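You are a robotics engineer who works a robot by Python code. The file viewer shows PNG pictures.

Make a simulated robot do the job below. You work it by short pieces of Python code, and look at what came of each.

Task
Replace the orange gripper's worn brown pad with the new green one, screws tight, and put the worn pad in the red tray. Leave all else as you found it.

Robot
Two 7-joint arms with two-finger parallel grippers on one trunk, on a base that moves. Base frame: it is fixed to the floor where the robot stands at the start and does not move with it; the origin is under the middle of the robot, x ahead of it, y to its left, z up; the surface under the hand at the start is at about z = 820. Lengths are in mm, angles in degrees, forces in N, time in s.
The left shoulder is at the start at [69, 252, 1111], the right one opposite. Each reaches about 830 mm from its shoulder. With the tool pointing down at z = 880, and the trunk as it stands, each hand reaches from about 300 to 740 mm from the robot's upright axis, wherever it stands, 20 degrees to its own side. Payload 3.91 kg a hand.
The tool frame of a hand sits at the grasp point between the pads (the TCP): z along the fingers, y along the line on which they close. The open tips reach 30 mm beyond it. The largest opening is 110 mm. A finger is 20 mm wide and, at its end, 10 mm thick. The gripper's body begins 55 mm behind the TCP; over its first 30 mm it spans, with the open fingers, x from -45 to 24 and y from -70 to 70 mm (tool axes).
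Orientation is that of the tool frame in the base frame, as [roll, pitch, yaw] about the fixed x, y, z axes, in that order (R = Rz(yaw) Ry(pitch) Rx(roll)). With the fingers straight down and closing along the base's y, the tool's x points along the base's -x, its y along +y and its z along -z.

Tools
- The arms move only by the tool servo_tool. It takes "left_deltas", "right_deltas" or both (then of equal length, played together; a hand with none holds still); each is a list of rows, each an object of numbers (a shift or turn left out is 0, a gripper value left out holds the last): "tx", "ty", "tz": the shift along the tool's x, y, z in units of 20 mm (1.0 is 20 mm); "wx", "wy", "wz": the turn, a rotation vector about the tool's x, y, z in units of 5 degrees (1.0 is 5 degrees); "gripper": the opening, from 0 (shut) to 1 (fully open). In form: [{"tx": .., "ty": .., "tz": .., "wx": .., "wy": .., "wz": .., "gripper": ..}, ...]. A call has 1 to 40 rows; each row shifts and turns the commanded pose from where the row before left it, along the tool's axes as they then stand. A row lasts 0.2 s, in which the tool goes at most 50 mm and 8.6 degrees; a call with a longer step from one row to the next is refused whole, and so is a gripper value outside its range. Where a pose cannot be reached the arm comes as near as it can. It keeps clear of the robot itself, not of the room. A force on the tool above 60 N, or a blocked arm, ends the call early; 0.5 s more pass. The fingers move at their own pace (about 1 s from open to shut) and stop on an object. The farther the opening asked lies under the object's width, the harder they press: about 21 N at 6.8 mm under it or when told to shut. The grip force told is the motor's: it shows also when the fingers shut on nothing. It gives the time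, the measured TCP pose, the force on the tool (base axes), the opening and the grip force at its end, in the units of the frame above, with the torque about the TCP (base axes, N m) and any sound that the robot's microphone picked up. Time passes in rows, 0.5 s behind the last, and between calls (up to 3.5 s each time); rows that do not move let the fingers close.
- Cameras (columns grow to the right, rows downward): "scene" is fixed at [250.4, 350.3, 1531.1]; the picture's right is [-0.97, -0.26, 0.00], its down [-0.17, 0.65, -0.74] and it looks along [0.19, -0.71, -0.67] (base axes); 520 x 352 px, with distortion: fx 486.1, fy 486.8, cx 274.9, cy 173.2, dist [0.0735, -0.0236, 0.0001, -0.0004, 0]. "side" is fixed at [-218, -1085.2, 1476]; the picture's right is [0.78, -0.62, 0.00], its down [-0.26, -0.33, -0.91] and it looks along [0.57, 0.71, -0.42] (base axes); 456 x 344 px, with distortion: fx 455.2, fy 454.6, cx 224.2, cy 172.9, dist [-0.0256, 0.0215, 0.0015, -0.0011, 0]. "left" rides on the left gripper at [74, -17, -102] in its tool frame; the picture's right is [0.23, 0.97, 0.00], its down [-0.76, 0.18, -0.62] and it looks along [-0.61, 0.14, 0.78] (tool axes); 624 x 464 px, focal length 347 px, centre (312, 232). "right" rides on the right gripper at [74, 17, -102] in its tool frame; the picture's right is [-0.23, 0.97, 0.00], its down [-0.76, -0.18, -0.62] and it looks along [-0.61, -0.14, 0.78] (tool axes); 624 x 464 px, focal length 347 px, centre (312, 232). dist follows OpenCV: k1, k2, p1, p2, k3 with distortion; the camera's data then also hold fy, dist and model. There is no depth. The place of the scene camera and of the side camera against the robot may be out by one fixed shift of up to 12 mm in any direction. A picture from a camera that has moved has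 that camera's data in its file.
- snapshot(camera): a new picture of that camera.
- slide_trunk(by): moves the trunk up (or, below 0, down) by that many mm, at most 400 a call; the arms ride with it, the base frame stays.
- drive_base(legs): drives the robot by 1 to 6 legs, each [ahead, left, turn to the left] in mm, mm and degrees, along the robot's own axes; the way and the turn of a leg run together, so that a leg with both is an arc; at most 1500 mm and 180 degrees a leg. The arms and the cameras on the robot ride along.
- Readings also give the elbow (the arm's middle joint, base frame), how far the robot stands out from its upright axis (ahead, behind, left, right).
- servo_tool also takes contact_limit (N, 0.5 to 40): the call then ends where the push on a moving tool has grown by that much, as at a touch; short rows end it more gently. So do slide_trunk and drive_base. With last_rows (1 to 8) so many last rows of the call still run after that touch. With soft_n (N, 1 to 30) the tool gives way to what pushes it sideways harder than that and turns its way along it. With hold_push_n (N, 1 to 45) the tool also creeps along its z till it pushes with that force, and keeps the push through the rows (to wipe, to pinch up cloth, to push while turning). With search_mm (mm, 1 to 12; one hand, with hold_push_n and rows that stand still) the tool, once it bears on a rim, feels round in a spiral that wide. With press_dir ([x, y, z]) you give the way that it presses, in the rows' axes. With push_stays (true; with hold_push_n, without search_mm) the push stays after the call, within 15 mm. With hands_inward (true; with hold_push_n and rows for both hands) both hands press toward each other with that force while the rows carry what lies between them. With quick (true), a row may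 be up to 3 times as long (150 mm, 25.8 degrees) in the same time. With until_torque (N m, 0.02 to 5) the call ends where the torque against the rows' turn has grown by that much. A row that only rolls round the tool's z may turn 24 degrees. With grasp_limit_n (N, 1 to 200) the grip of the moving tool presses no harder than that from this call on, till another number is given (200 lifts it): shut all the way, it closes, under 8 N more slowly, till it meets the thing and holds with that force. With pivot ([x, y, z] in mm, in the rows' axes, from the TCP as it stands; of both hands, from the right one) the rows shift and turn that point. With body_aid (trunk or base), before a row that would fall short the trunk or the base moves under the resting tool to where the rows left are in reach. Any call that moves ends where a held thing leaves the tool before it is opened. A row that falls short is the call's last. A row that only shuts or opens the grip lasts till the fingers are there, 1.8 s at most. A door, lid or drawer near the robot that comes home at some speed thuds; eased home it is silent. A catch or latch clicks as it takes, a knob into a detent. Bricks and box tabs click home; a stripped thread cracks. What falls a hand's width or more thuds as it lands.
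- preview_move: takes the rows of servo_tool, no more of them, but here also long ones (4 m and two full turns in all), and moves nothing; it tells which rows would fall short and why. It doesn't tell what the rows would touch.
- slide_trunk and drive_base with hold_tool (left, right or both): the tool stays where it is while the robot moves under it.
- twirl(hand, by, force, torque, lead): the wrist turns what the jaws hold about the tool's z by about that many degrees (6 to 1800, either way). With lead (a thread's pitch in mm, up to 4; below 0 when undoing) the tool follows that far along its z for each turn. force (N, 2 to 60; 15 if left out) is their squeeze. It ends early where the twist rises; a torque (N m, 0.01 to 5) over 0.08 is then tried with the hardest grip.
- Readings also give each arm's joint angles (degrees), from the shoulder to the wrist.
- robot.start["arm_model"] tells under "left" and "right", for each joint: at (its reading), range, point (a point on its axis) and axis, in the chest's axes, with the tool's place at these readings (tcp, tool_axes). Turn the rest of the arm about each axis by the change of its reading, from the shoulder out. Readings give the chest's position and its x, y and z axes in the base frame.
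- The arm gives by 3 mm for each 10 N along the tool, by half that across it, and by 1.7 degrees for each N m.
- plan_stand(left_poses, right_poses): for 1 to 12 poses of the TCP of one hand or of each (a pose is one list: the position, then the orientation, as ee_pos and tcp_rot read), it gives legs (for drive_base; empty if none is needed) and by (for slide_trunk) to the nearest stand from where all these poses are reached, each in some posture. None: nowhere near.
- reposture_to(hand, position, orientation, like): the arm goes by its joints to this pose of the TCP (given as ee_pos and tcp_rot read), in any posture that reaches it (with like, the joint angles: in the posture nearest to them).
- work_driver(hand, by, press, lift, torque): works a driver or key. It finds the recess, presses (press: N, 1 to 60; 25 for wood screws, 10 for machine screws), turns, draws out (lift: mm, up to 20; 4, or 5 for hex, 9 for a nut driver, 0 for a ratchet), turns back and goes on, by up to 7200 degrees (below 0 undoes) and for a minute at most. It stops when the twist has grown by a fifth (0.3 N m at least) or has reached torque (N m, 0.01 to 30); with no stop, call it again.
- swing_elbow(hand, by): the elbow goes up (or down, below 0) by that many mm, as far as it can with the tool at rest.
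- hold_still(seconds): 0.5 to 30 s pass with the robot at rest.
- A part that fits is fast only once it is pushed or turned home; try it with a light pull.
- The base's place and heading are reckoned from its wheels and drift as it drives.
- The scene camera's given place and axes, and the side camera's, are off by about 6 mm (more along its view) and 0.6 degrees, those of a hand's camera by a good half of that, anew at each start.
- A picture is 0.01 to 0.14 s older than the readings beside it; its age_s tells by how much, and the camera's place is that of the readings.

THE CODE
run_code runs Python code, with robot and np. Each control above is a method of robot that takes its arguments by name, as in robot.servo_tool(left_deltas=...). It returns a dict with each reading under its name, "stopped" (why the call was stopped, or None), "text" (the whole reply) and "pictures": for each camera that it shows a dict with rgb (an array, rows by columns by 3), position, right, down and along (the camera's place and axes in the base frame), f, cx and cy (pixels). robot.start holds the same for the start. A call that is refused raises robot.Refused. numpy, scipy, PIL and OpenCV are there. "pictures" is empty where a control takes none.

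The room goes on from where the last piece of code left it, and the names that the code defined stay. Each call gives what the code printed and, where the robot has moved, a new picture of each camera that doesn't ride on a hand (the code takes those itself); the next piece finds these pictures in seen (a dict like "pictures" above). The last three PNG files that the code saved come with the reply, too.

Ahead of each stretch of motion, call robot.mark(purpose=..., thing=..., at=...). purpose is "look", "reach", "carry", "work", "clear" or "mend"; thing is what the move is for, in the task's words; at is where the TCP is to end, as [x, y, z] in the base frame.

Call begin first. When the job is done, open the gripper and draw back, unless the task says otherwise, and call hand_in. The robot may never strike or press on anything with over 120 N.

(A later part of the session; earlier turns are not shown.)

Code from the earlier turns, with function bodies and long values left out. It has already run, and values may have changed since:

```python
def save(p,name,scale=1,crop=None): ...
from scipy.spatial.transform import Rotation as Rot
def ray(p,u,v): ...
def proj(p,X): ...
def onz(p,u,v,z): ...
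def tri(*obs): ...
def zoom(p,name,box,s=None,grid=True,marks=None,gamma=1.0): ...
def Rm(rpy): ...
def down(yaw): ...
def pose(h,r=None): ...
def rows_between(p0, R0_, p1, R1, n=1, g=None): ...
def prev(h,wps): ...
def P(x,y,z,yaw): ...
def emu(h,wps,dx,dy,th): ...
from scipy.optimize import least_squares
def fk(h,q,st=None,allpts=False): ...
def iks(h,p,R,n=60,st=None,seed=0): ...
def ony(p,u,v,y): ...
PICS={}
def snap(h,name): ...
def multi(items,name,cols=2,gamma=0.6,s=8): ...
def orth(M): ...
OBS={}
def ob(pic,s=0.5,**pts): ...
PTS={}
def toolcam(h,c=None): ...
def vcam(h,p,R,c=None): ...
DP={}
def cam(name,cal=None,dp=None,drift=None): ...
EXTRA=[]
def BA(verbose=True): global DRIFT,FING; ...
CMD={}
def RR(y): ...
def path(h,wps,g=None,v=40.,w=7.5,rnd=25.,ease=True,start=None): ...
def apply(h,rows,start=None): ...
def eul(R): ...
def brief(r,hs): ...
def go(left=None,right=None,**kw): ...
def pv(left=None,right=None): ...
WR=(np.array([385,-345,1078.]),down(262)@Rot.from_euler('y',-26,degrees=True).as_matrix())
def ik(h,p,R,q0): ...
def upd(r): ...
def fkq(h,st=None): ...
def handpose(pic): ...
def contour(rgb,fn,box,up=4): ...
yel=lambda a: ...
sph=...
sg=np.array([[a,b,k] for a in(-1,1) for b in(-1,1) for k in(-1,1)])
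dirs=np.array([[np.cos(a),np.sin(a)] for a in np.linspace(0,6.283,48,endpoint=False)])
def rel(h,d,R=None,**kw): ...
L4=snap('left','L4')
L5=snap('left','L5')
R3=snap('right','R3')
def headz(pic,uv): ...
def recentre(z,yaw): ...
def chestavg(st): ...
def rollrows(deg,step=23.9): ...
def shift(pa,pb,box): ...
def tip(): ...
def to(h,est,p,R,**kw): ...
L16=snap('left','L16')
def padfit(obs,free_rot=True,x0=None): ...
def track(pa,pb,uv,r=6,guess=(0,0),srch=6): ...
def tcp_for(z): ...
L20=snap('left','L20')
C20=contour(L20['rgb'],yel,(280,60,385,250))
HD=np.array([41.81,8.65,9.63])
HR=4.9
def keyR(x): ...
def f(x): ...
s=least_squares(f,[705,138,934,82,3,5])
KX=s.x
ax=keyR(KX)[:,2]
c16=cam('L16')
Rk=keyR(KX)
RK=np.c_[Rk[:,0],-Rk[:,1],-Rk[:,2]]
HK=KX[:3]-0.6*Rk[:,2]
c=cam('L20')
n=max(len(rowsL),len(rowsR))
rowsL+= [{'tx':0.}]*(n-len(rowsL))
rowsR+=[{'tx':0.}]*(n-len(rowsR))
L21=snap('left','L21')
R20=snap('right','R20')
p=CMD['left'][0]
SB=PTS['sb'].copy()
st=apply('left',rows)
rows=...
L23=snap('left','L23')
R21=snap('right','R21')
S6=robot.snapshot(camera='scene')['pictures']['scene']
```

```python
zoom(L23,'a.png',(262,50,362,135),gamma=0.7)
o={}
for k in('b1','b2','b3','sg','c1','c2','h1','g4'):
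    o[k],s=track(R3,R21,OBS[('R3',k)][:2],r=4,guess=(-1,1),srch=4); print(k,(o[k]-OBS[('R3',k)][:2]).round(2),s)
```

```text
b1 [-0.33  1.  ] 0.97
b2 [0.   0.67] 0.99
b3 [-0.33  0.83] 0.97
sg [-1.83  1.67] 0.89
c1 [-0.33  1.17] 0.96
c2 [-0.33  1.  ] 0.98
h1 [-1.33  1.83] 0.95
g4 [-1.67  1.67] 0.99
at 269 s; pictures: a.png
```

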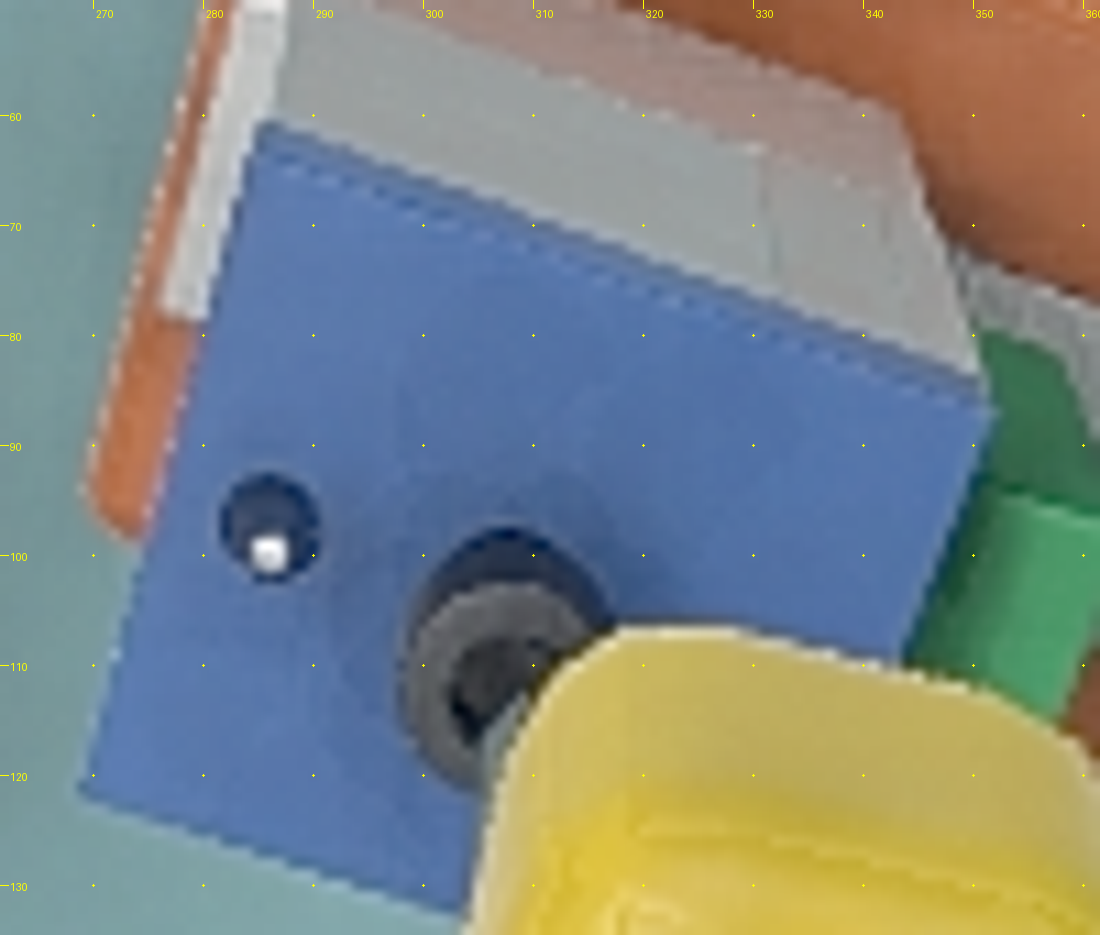

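```python
PICS['S6']=dict(S6,hand='scene')
ob('R21',B1=o['b1'],B2=o['b2'],B3=o['b3'],sg=o['sg'],h1=o['h1'],g4=o['g4'],head=(364.6,228.6),tip2=(369.2,240.3))
ob('L23',B1=(284.2,63.3),B2=(268.6,122),B4=(352.2,87),head=(307.3,112),pb4=(362.5,97))
ob('L23',1.0,tip2=(310.2,117.3))
ob('S6',0.6,head=(269.8,187.5),B1=(285.3,187),B2=(262,182.7),B3=(253.7,202.7),B4=(278.5,207.3))
EXTRA.append(lambda p:np.array([p[n][2]-p['b1'][2] for n in('B1','B2','B3','B4')])/0.3)
zoom(L23,'a.png',(220,0,624,300),gamma=0.7,marks=proj(cam('L23'),[PTS[k] for k in('g1','g2','g3','g4','sg','e4','f4','c1')]),s=3)
ob('L23',e4=(343.3,60),f4=(350.5,83.3))
BA()
c=cam('L23'); print(c['tcp'],eul(c['R']),'tip in tool',c['R'].T@(PTS['tip2']-c['tcp']),DP['L23'])
```

```text
D0 {}
L0 {'key': [-0.0, 0.9]}
L1 {'b3': [1.2, -0.2], 'pb3': [1.1, 0.2], 'pb4': [-1.2, -0.1]}
L12 {}
L13 {}
L14 {}
L18 {}
L2 {}
L20 {}
L23 {'pb4': [0.9, 0.1]}
L3 {}
L5 {}
L9 {}
R0 {'b1': [0.0, 1.1], 'g1': [1.4, 0.7]}
R1 {}
R10 {}
R11 {}
R13 {}
R18 {'h1': [1.0, -0.2]}
R21 {}
R3 {}
R9 {'h1': [-1.1, 0.2]}
S0 {}
S5 {}
S6 {}
left [[0.3, 0.4], [-0.3, -0.2], [0.3, -0.1], [0.0, 0.6], [0.4, 0.1], [-0.4, -0.0], [0.1, -0.3]] [[0.1, 0.4], [-0.2, -0.0], [-0.2, -0.1], [0.1, -0.3]]
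right [[0.0, -0.1], [0.1, 0.3], [-0.2, -0.0], [0.1, 0.0], [0.4, -0.0], [0.0, -0.4]] [[-0.1, -0.4], [-0.1, 0.0], [-0.1, 0.1], [0.1, 0.2]]
cost 81.39083459851017 drift [ 0.21 -0.2  -0.28] fing [ 19.31  29.91   1.29  22.97 -63.7   25.18  45.89]
left [2.   0.43 1.8  0.01 0.06 0.06]
right [-2.31 -1.47  2.63  0.01  0.37  0.26]
scene [-0.14  3.33 -1.42  0.28 -0.09 -0.79]
side [-3.11  0.56 -7.72 -0.2  -0.14 -0.06]
B1 [ 372.4 -190.8  986.9]; B2 [ 411.7 -190.9  987.1]; B3 [ 411.7 -145.1  986.9]; B4 [ 372.1 -144.7  986.9]; H [697.1 142.8 933.8]; b1 [ 372.3 -191.1  986.9]; b2 [ 411.8 -191.1  987. ]; b3 [ 412.1 -145.6  987. ]; b4 [ 372.6 -145.5  987. ]; c1 [ 372.3 -190.8  979.4]; c2 [ 411.6 -191.   979.5]; e3 [ 411.9 -145.   908.5]; e4 [ 372.6 -145.1  908.6]; f3 [ 412.  -145.1  979.5]; f4 [ 372.4 -145.2  979.4]; g1 [373.4 -69.  986.8]; g2 [412.8 -68.9 986.9]; g3 [412.9 -23.5 986.9]; g4 [373.5 -23.2 986.9]; h1 [373.6 -68.9 979.6]; h2 [412.1 -69.7 979.8]; head [ 392.3 -169.  1001.2]; hole [ 392.  -169.1  979.4]; k1 [522.7 121.4 849.5]; k2 [720.   94.4 849.5]; k3 [553.6 354.7 849.6]; k4 [754.3 331.6 849.5]; key [696.9 142.6 849.4]; n_bl [675.9 292.3 849.5]; n_bl2 [686.8 291.  849.5]; pb1 [ 377.6 -144.2  978.3]; pb2 [ 406.8 -144.6  978.3]; pb3 [ 406.9 -133.1  978.3]; pb4 [ 377.9 -133.1  978.3]; pg1 [378.1 -81.4 977.9]; pg4 [378.  -71.  979.8]; q4 [ 377.6 -133.3  939.1]; sb [ 392.2 -169.4  994.5]; sg [393.3 -45.1 994.1]; t1 [ 380.  -158.1  979.5]; t2 [ 404.7 -158.3  979.5]; tip2 [ 390.6 -167.4 1012.6]; 
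[ 390.71375685 -167.7258083  1123.37474154] [-1.79969204e+02 -1.26455501e-01 -1.74733985e+02] tip in tool [ -0.19047029   0.39674192 110.77620877] [-0.01039729  0.11874785  0.00384254 -0.00582262  0.01084745 -0.00653955]
at 269 s; pictures: a.png
```

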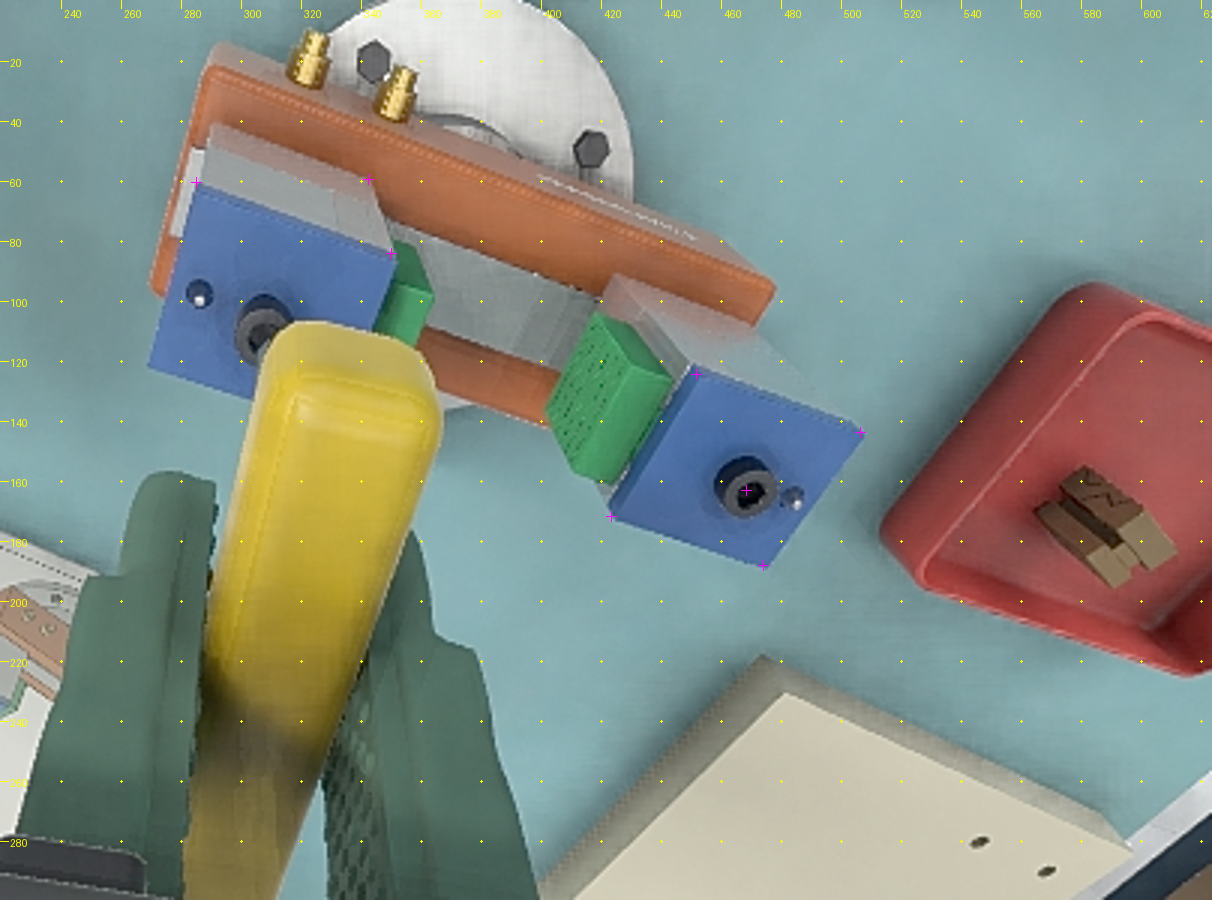

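```python
TIP=np.array([-0.2,0.3,110.8]); HEAD=np.array([392.25,-169.1,1001.2])
c=cam('L23'); CMD['left']=(c['tcp'].copy(),c['R'].copy())
R=down(245.3)
robot.mark(purpose='work',thing='screw of the new green pad',at=[392.3,-169.1,1102])
go(left=path('left',[(HEAD+[0,0,3.5]-R@TIP,R)],w=8.3)); print(tip())
R22=snap('right','R22')
r=go(left=[{'tz':0.}]*5,hold_push_n=4); print(tip())
R23=snap('right','R23')
multi([(R21,(348,200,382,245)),(R22,(348,200,382,245)),(R23,(348,200,382,245))],'a.png',cols=3,s=14,gamma=0.5)
```

```text
t 271.2 stopped: None {"left joints allow a turn about the tool's z of": [340.0, -10.0]}
  left ee [392.7, -169.8, 1112.6] [179.9, 0.3, -114.9] cmd [ 392.4 -169.4 1115.5] [-180.     0.  -114.7] fk [ 391.9 -169.4 1112.2] 
    F [-0.2, -0.3, -1.5] T [0.01, -0.02, 0.0] gap 17.7 grip 21.4 q [156.9, 1.8, -102.0, 85.4, 128.9, -84.8, 157.9] chest [47.9, -12.2, 1121.3]
[ 393.2 -169.7 1001.5]
t 272.5 stopped: None {"left joints allow a turn about the tool's z of": [340.0, -10.0]}
  left ee [394.0, -170.8, 1106.6] [179.9, 0.3, -115.0] cmd [ 392.4 -169.4 1115.5] [-180.     0.  -114.7] fk [ 391.4 -168.8 1105.4] 
    F [-0.3, 1.3, 0.3] T [0.05, 0.02, 0.02] gap 17.7 grip 21.3 q [156.4, 1.9, -102.3, 86.2, 128.5, -84.1, 158.2] chest [47.9, -12.1, 1121.3]
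[ 392.4 -169.   994.7]
at 273 s; pictures: scene, side, a.png
```

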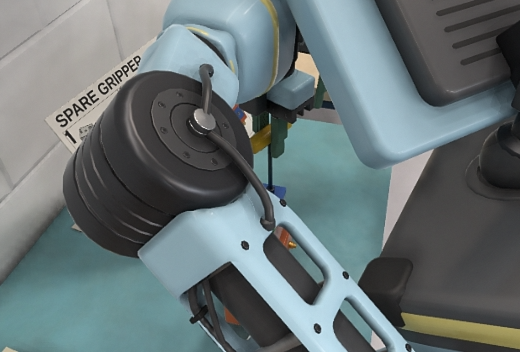

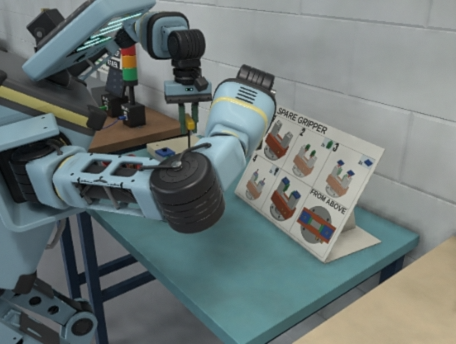

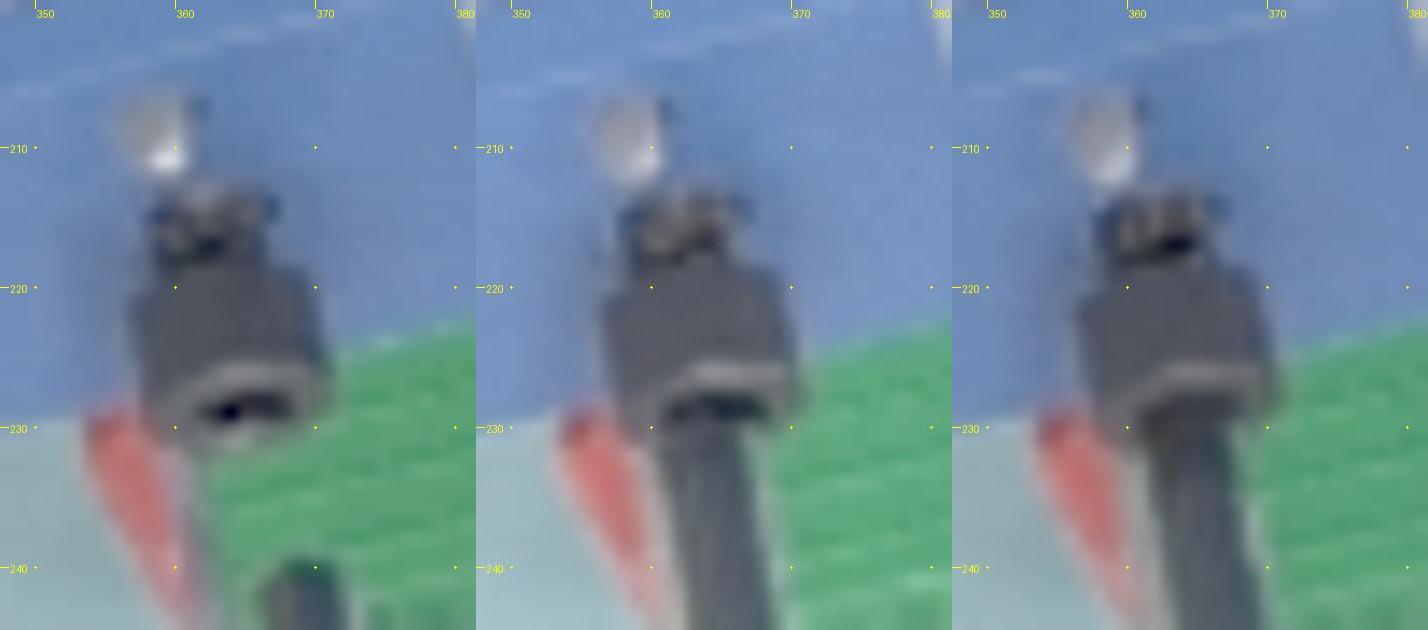

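```python
def headrise(pic,ref=R23):
    a,s1=shift(ref,pic,(356,218,372,226)); b,s2=shift(ref,pic,(330,197,352,213))
    return (a-b).round(2),s1,s2
r=go(left=rollrows(-300),hold_push_n=7,until_torque=0.35); print(tip())
R24=snap('right','R24'); print(headrise(R24))
multi([(R23,(348,200,382,245)),(R24,(348,200,382,245))],'a.png',cols=2,s=14,gamma=0.5)
```

```text
t 276.5 stopped: None {"left joints allow a turn about the tool's z of": [40.0, -310.0]}
  left ee [392.7, -168.9, 1106.3] [-180.0, 0.5, -55.0] cmd [ 392.4 -169.4 1115.5] [180.    0.  -54.7] fk [ 391.6 -168.4 1104.4] 
    F [-1.4, 0.6, 5.4] T [0.14, 0.16, 0.01] gap 17.7 grip 21.0 q [126.3, -1.1, -66.3, 86.1, 96.9, -114.1, -129.4] chest [47.5, -11.9, 1121.4]
[ 392.2 -169.   993.8]
(array([ 0.25, -0.88]), 0.96, 0.97)
at 276 s; pictures: scene, side, a.png
```

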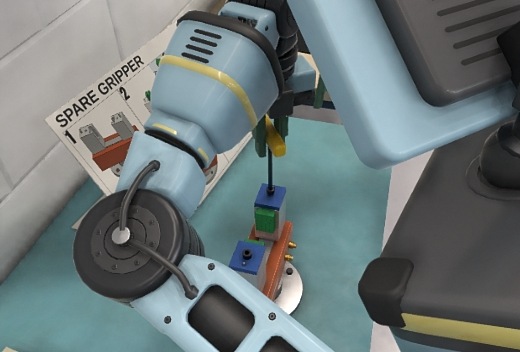

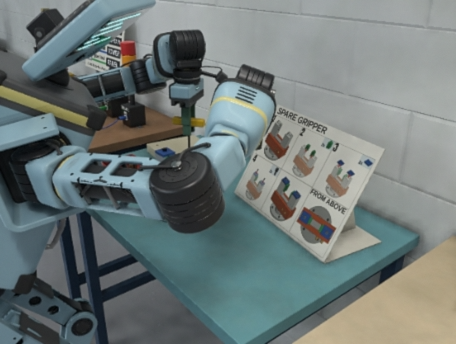

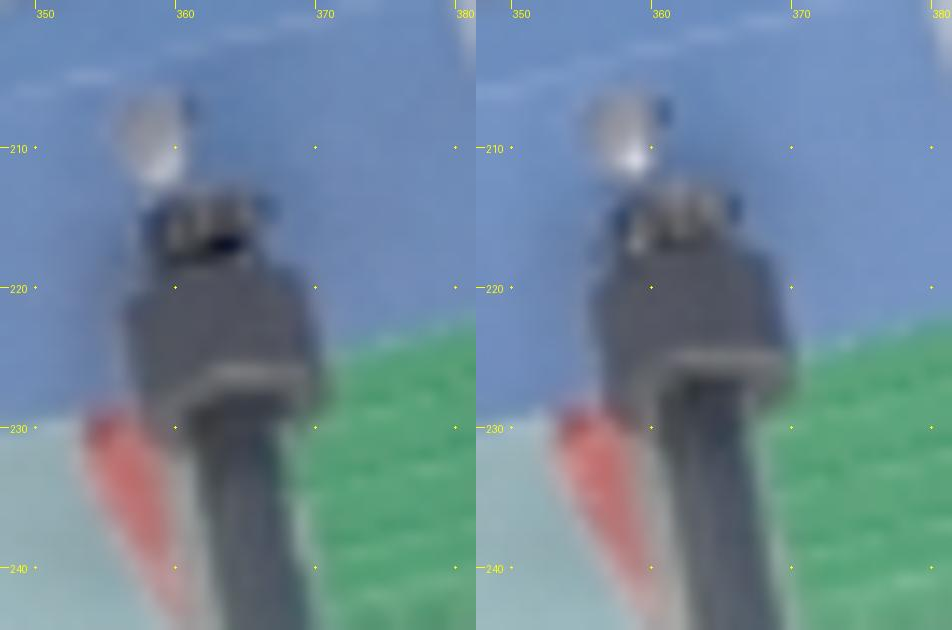

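```python
def stroke(deg=300,lift=9.5,tq=0.35):
    rows=[{'tz':-lift/40}]*2+rollrows(deg)
    r=upd(robot.servo_tool(left_deltas=rows)); a=tip(); s1=r['stopped']; y1=r['left_tcp_rot'][2]
    r=upd(robot.servo_tool(left_deltas=[{'tz':0.}]*5+rollrows(-deg),hold_push_n=7,until_torque=tq))
    R_=snap('right','Rs')
    print('up',a,y1,s1,'| down',tip(),r['left_tcp_rot'],r['stopped'],'F',r['left_contact_force'],'T',r['left_ft_torque'],'q',r['left_joint angles'],'head',headrise(R_), 'sound' in r['text'])
    return r,R_
pv(left=[{'tz':-.475}]+rollrows(300)+[{'tz':.475}]+rollrows(-300))
r,Ra=stroke()
if not r['stopped']: r,Rb=stroke()
multi([(R24,(348,200,382,245)),(Ra,(348,200,382,245)),(Rb,(348,200,382,245))],'a.png',cols=3,s=14,gamma=0.5)
```

```text
preview: every row is in reach
up [ 392.7 -169.3 1000.3] -115.0 None | down [ 392.4 -169.3  996.4] [180.0, 0.3, -54.9] None F [-1.3, 0.9, 5.0] T [0.12, 0.12, -0.01] q [126.4, -1.3, -65.9, 85.9, 96.7, -114.5, -129.4] head (array([-0.12, -2.12]), 0.98, 0.98) False
up [ 392.9 -169.5 1005.6] -115.1 None | down [ 392.2 -169.9  997.6] [-179.8, 0.4, -55.0] None F [-1.0, 0.1, 5.4] T [0.09, 0.11, -0.04] q [126.3, -1.4, -65.7, 85.9, 96.5, -114.6, -129.3] head (array([-0.5 , -3.12]), 0.96, 0.98) False
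at 293 s; pictures: scene, side, a.png
```

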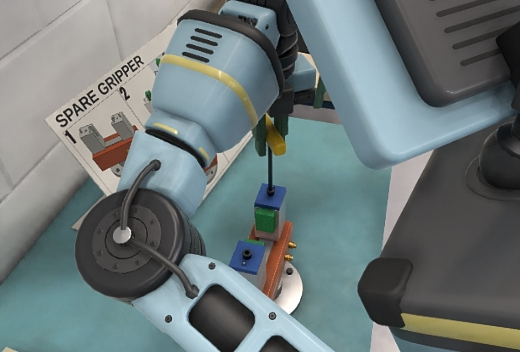

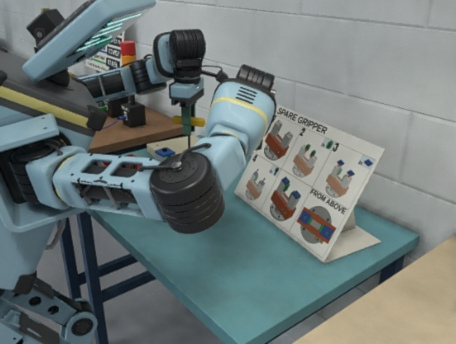

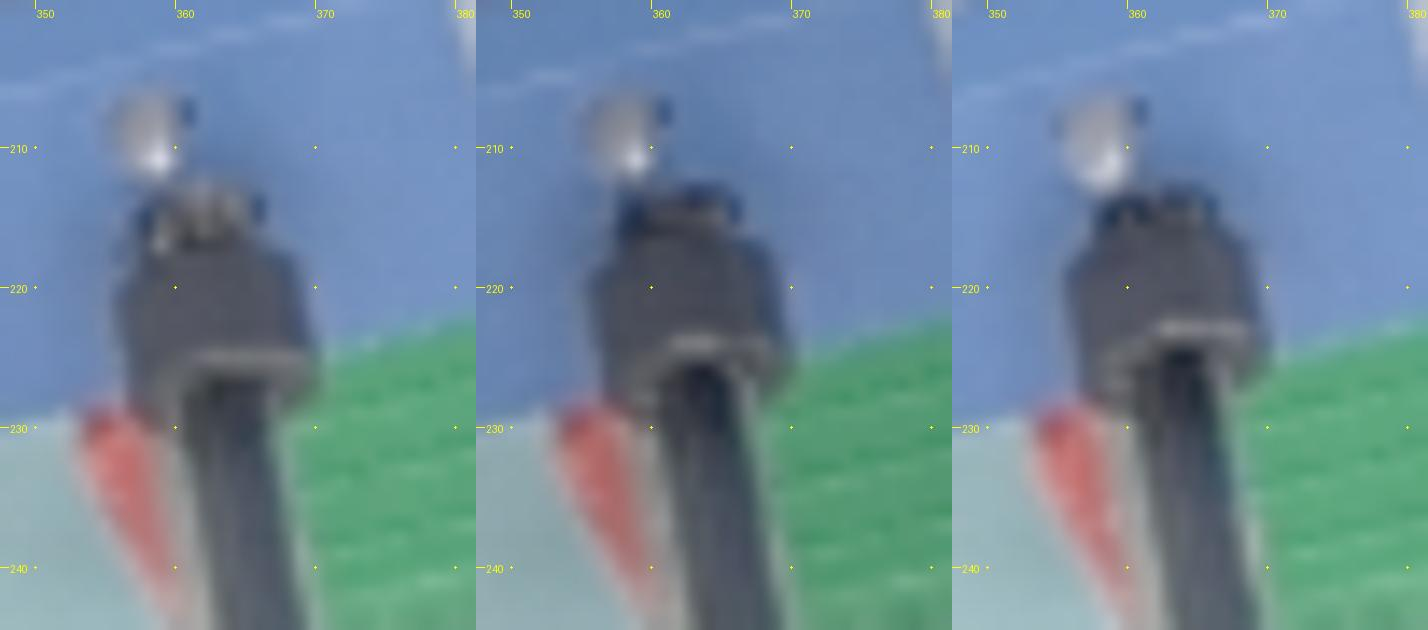

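```python
print(r['left_ee_pos'],r['chest position'],fk('left',r['left_joint angles'])[0])
def tipz(r): return (round(r['left_ee_pos'][2]-110.8,1),round(fk('left',r['left_joint angles'],r)[0][2]-110.8,1))
def stroke(deg=300,lift=9.5,tq=0.35):
    rows=[{'tz':-lift/40}]*2+rollrows(deg)
    r=upd(robot.servo_tool(left_deltas=rows)); a=tipz(r); s1=r['stopped']
    r=upd(robot.servo_tool(left_deltas=[{'tz':0.}]*8+rollrows(-deg),hold_push_n=7,until_torque=tq))
    R_=snap('right','Rs')
    print('up',a,s1,'| down',tipz(r),tip(),r['left_tcp_rot'],r['stopped'],'F',r['left_contact_force'],'T',r['left_ft_torque'],'q',r['left_joint angles'],'head',headrise(R_), 'sound' in r['text'])
    return r,R_
r,Rc=stroke(lift=8)
multi([(Rb,(348,200,382,245)),(Rc,(348,200,382,245))],'a.png',cols=2,s=14,gamma=0.5)
```

```text
[392.4, -170.9, 1106.5] [48.6, -13.9, 1122.5] [ 392.49549499 -171.06633327 1108.09698557]
up (1001.8, np.float64(1004.0)) None | down (993.1, np.float64(994.5)) [ 392.4 -169.7  995.2] [180.0, 0.4, -55.3] None F [-0.8, -0.5, 0.3] T [-0.02, 0.07, -0.02] q [125.7, -1.3, -65.6, 86.2, 96.2, -114.6, -129.6] head (array([-0.25, -3.88]), 0.95, 0.96) False
at 302 s; pictures: scene, side, a.png
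```

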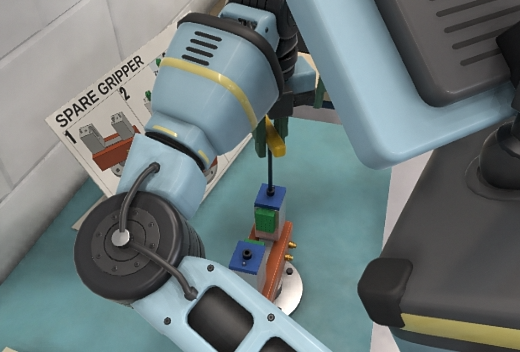

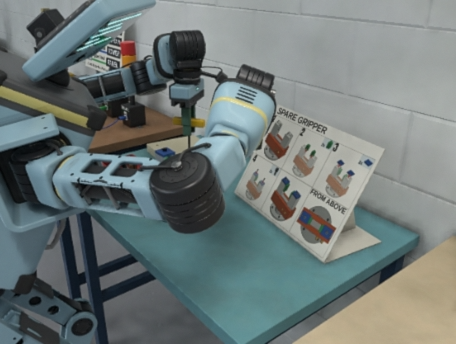

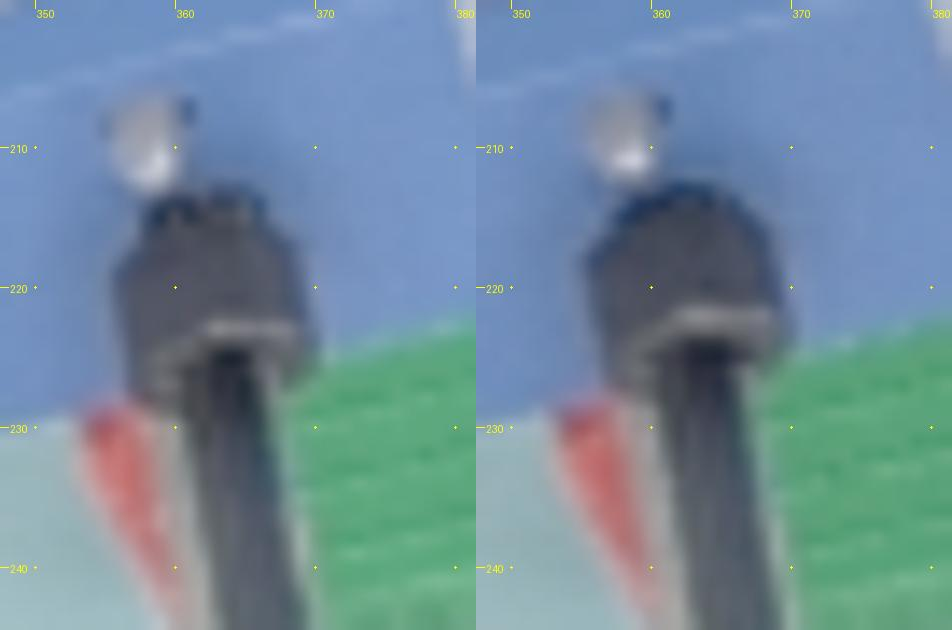

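```python
ims=[]
for k in range(3):
    r,Rd=stroke(lift=8); ims.append(Rd)
    if r['stopped']: break
multi([(p,(348,200,382,245)) for p in [R3]+ims],'a.png',cols=4,s=11,gamma=0.5)
```

```text
up (1002.4, np.float64(1003.2)) None | down (993.8, np.float64(995.2)) [ 391.9 -169.8  995.5] [179.8, 0.0, -54.7] None F [-1.9, -0.6, 4.4] T [-0.04, 0.09, -0.02] q [125.8, -1.1, -65.5, 86.6, 96.2, -114.4, -128.9] head (array([-0.5 , -4.12]), 0.9, 0.96) False
up (1000.3, np.float64(1000.8)) None | down (993.5, np.float64(993.5)) [ 392.5 -169.7  994.2] [-179.9, -0.3, -55.0] None F [-0.1, -1.2, 2.3] T [-0.02, 0.02, -0.01] q [125.9, -1.2, -65.4, 86.7, 96.0, -114.6, -129.2] head (array([-0.5 , -4.12]), 0.84, 0.97) False
up (1000.2, np.float64(999.0)) None | down (989.2, np.float64(989.3)) [ 392.1 -169.6  990.2] [-179.9, 0.2, -20.6] stopped in row 21 (left hand): the torque grew by the amount asked; the commanded pose is now the measured one F [-0.2, -0.6, -0.8] T [0.0, -0.01, 0.01] q [126.9, -0.8, -67.0, 86.8, 97.2, -113.3, -94.8] head (array([-0.88, -4.75]), 0.85, 0.97) False
at 329 s; pictures: scene, side, a.png
```

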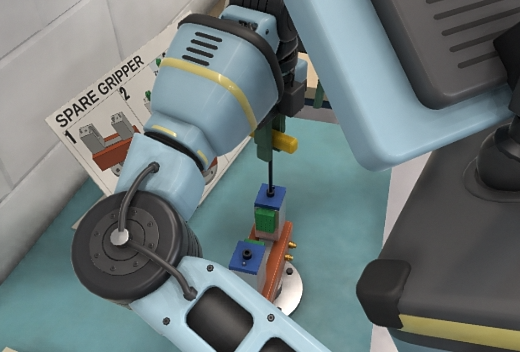

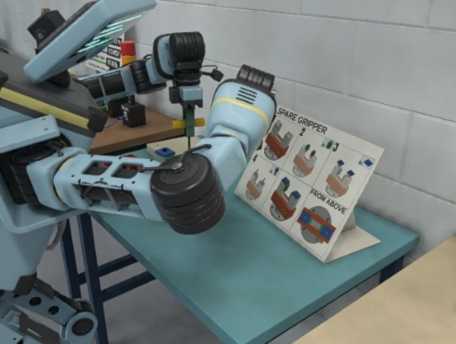

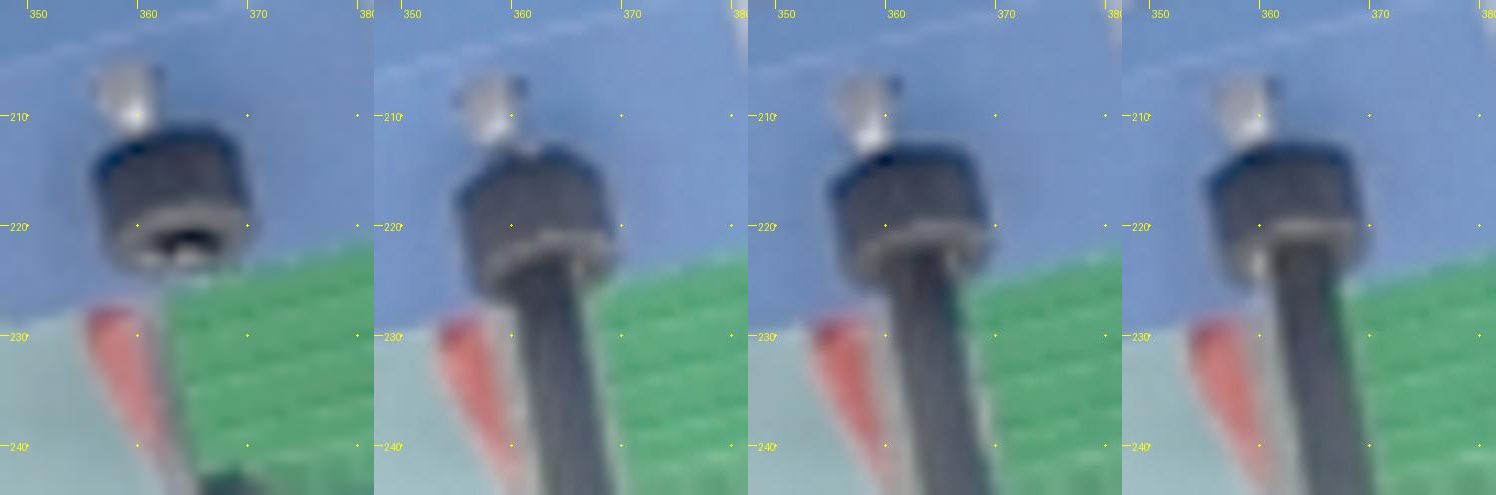

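```python
print(r['text'][-500:])
r=upd(robot.servo_tool(left_deltas=[{'tz':0.}]*2+[{'wz':0.4}]*18,hold_push_n=10,until_torque=0.7))
print(r['text'])
L24=snap('left','L24'); R25=snap('right','R25')
multi([(L23,(260,70,390,300)),(L24,(260,70,390,300))],'a.png',s=5,gamma=0.8)
```

```text
-78.3, 106.3, 119.8, -89.5, -44.5]
right_elbow: [116.8, -569.6, 1149.3]
left joints allow a turn about the tool's z of: [70.0, -280.0]
trunk travel left (down, up): [-374.0, 140.0]
robot x, y, heading: [2.8, 1.3, -14.8]
stands out: [528.0, 300.0, 315.0, 592.0]
chest position: [49.9, -14.8, 1118.9]
chest axes: [[0.8433, -0.2298, -0.4858], [0.263, 0.9648, 0.0], [0.4687, -0.1278, 0.8741]]
stopped in row 21 (left hand): the torque grew by the amount asked; the commanded pose is now the measured one
time_s: 333.6
left_ee_pos: [392.9, -168.9, 1098.6]
left_tcp_rot: [-180.0, -0.1, -41.6]
left_contact_force: [-0.3, 1.3, 0.0]
left_ft_torque: [-0.03, 0.01, 0.36]
left_finger_gap: 20.0
left_gripper_force: 20.8
left_joint angles: [125.7, -1.0, -65.8, 87.1, 95.9, -114.3, -115.5]
left_elbow: [439.8, 105.3, 1160.5]
right_ee_pos: [386.1, -345.6, 1077.1]
right_tcp_rot: [-179.9, 25.9, -97.7]
right_contact_force: [-0.7, 0.0, 0.3]
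right_ft_torque: [0.0, 0.02, -0.01]
right_finger_gap: 59.3
right_gripper_force: 0.2
right_joint angles: [129.0, 58.3, -78.3, 106.3, 119.9, -89.5, -44.5]
right_elbow: [116.8, -569.6, 1149.3]
left joints allow a turn about the tool's z of: [50.0, -300.0]
trunk travel left (down, up): [-374.0, 140.0]
robot x, y, heading: [2.8, 1.3, -14.8]
stands out: [527.0, 300.0, 315.0, 592.0]
chest position: [49.8, -14.7, 1118.9]
chest axes: [[0.8433, -0.2299, -0.4857], [0.263, 0.9648, 0.0], [0.4686, -0.1277, 0.8741]]
stopped in row 15 (left hand): the torque grew by the amount asked; the commanded pose is now the measured one
at 334 s; pictures: scene, side, a.png
```

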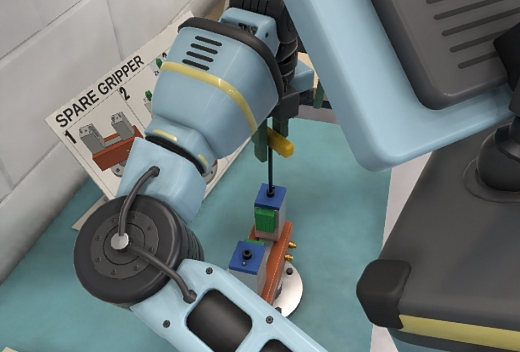

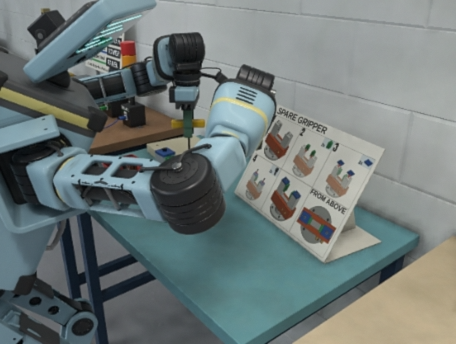

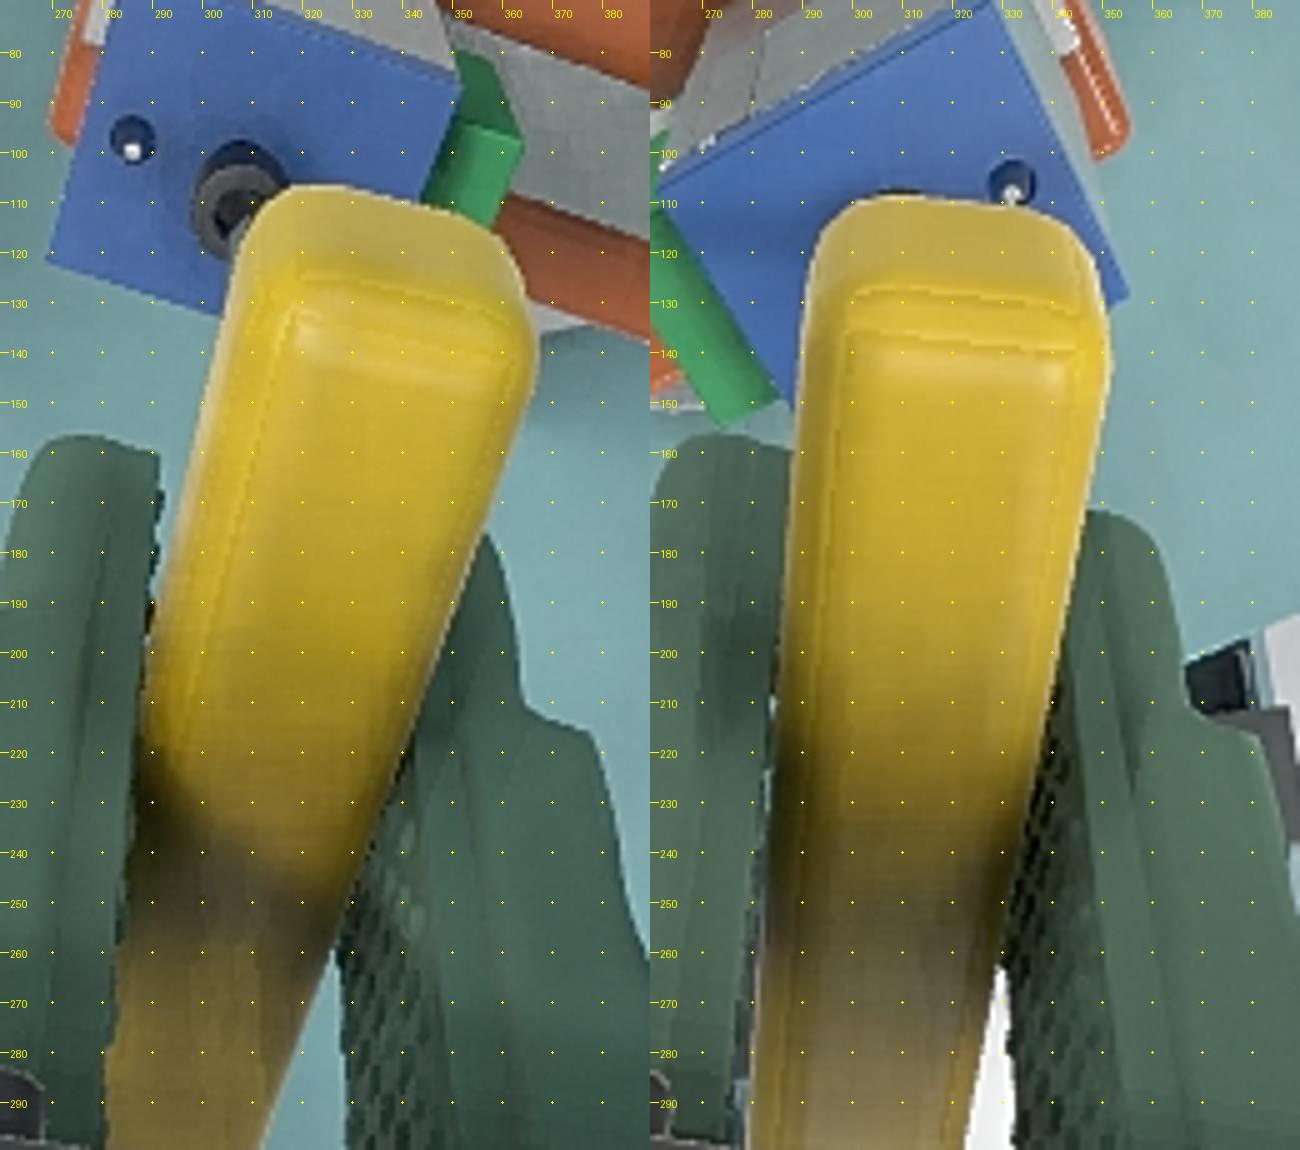

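```python
robot.mark(purpose='carry',thing='hex key',at=[696.8,142.4,934.5])
CMD['left']=fkq('left')
r=go(left=[{'wz':-0.8}]*2+[{'tz':-0.2},{'tz':-0.4},{'tz':-0.6}])
L25=snap('left','L25'); R26=snap('right','R26')
multi([(L23,(260,70,390,300)),(L25,(260,70,390,300))],'a.png',s=5,gamma=0.8)
multi([(R3,(330,185,405,275)),(R26,(330,185,405,275))],'b.png',s=9,gamma=0.6)
print(shift(R3,R26,(354,210,373,225)),shift(R3,R26,(330,197,352,213)),shift(R3,R26,(378,254,393,267)))
```

```text
t 335.1 stopped: None {"left joints allow a turn about the tool's z of": [60.0, -240.0]}
  left ee [394.5, -170.3, 1117.3] [-179.8, 0.1, -34.6] cmd [ 393.1 -169.2 1123.7] [-1.799e+02 -1.000e-01 -3.350e+01] fk [ 393.5 -170.2 1115.8] 
    F [-0.9, 0.4, -20.4] T [0.04, 0.04, 0.13] gap 17.2 grip 21.0 q [134.0, 0.6, -72.0, 84.9, 103.8, -108.9, -110.4] chest [50.8, -14.0, 1115.9]
(array([0.125, 0.75 ]), 0.92) (array([1.125, 0.25 ]), 0.94) (array([-1.125,  1.125]), 0.97)
at 335 s; pictures: scene, side, a.png, b.png
```

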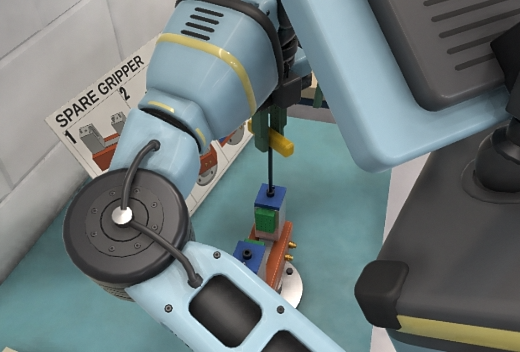

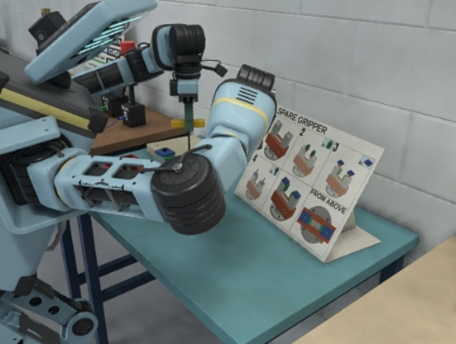

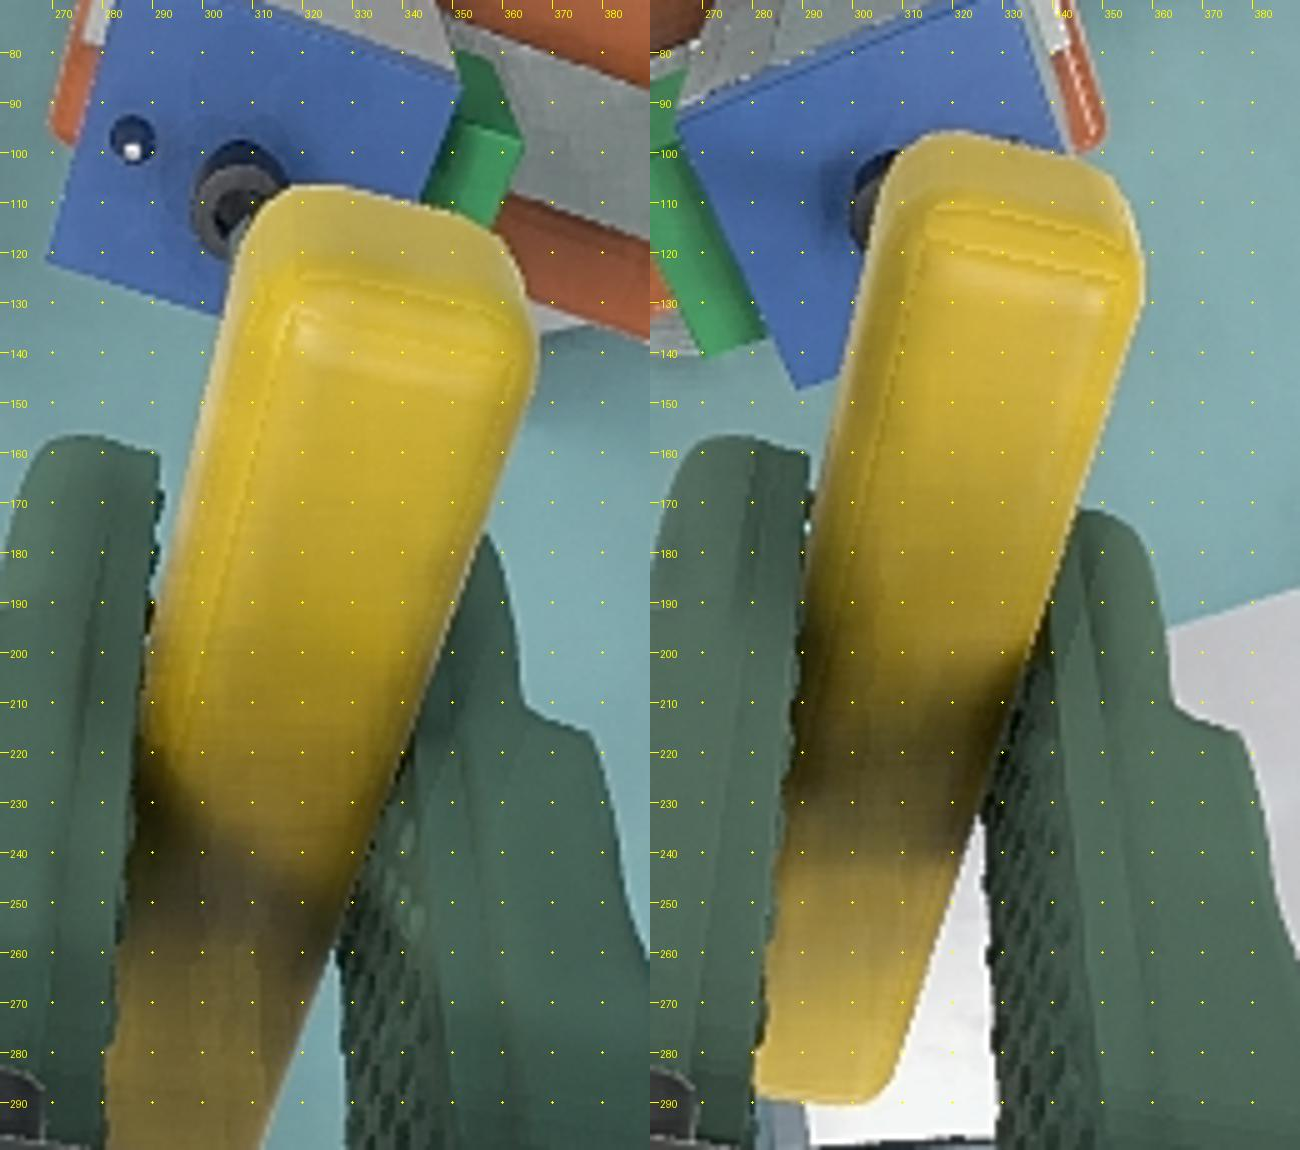

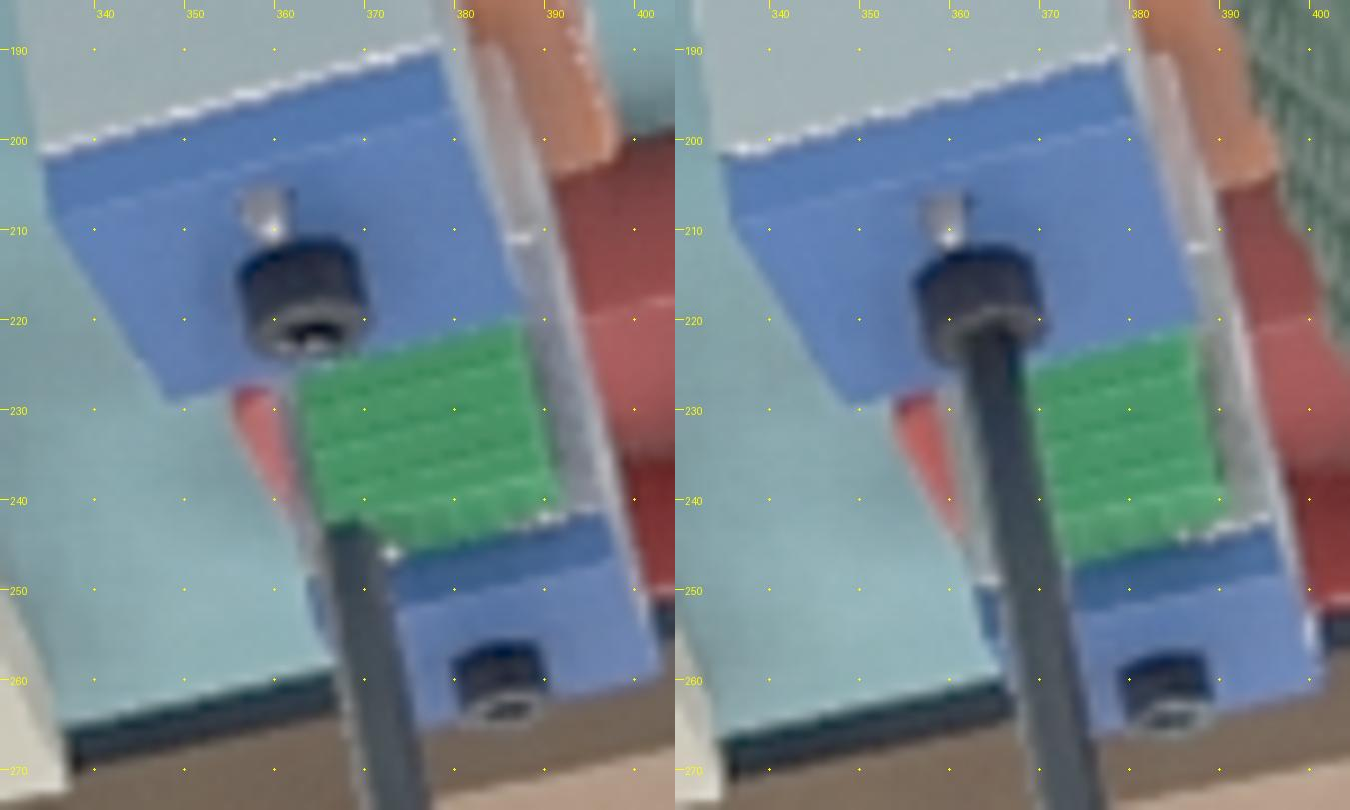

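```python
robot.mark(purpose='mend',thing='hex key',at=[393,-169.5,1111])
r=go(left=[{'tz':0.15}]*2+[{'tz':0.}]*3)
r=go(left=[{'wz':-0.2}]*3+[{'tz':0.}]*3,until_torque=0.25)
```

```text
t 336.1 stopped: None {"left joints allow a turn about the tool's z of": [60.0, -220.0]}
  left ee [394.3, -170.0, 1117.5] [179.9, -0.1, -34.6] cmd [ 393.1 -169.2 1117.7] [-1.799e+02 -1.000e-01 -3.350e+01] fk [ 393.9 -169.  1116.9] 
    F [-0.4, -0.4, -4.4] T [-0.06, 0.0, 0.11] gap 17.1 grip 20.7 q [136.7, 1.7, -76.0, 85.2, 106.9, -105.2, -111.4] chest [50.4, -12.9, 1119.2]
t 337.4 stopped: None {"left joints allow a turn about the tool's z of": [60.0, -180.0]}
  left ee [394.4, -169.9, 1117.3] [179.9, -0.1, -31.4] cmd [ 393.1 -169.2 1117.7] [-1.799e+02 -1.000e-01 -3.050e+01] fk [ 393.7 -170.3 1117.5] 
    F [0.4, -0.2, -1.1] T [-0.01, -0.02, 0.0] gap 17.1 grip 20.9 q [138.9, 2.2, -79.2, 85.2, 109.3, -102.4, -109.2] chest [49.7, -13.5, 1121.5]
at 337 s; pictures: scene, side
```

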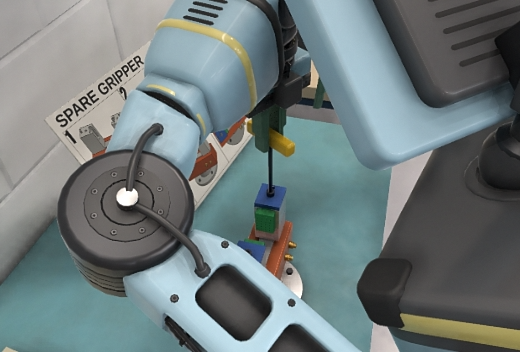

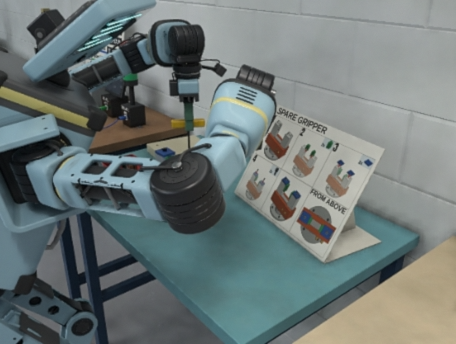

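```python
CMD['left']=fkq('left')
r=go(left=[{'wz':-0.2}]+[{'tz':-0.15}]*6,contact_limit=5)
L26=snap('left','L26'); R27=snap('right','R27')
multi([(L25,(260,60,390,300)),(L26,(260,60,390,300))],'a.png',s=5,gamma=0.8)
multi([(R3,(330,185,405,285)),(R27,(330,185,405,285))],'b.png',s=9,gamma=0.6)
S7=robot.snapshot(camera='scene')['pictures']['scene']; zoom(S7,'c.png',(240,115,305,240),gamma=0.6)
```

```text
t 339.2 stopped: None {"left joints allow a turn about the tool's z of": [60.0, -100.0]}
  left ee [392.4, -169.8, 1136.1] [179.9, -0.1, -30.4] cmd [ 392.9 -170.1 1136.3] [179.9  -0.2 -30.5] fk [ 393.9 -170.5 1137.1] 
    F [-0.7, -0.2, -0.5] T [0.01, 0.01, 0.0] gap 17.1 grip 20.9 q [143.0, 2.1, -81.0, 83.0, 113.1, -101.7, -110.0] chest [50.3, -13.8, 1121.8]
at 339 s; pictures: scene, side, a.png, b.png, c.png
```

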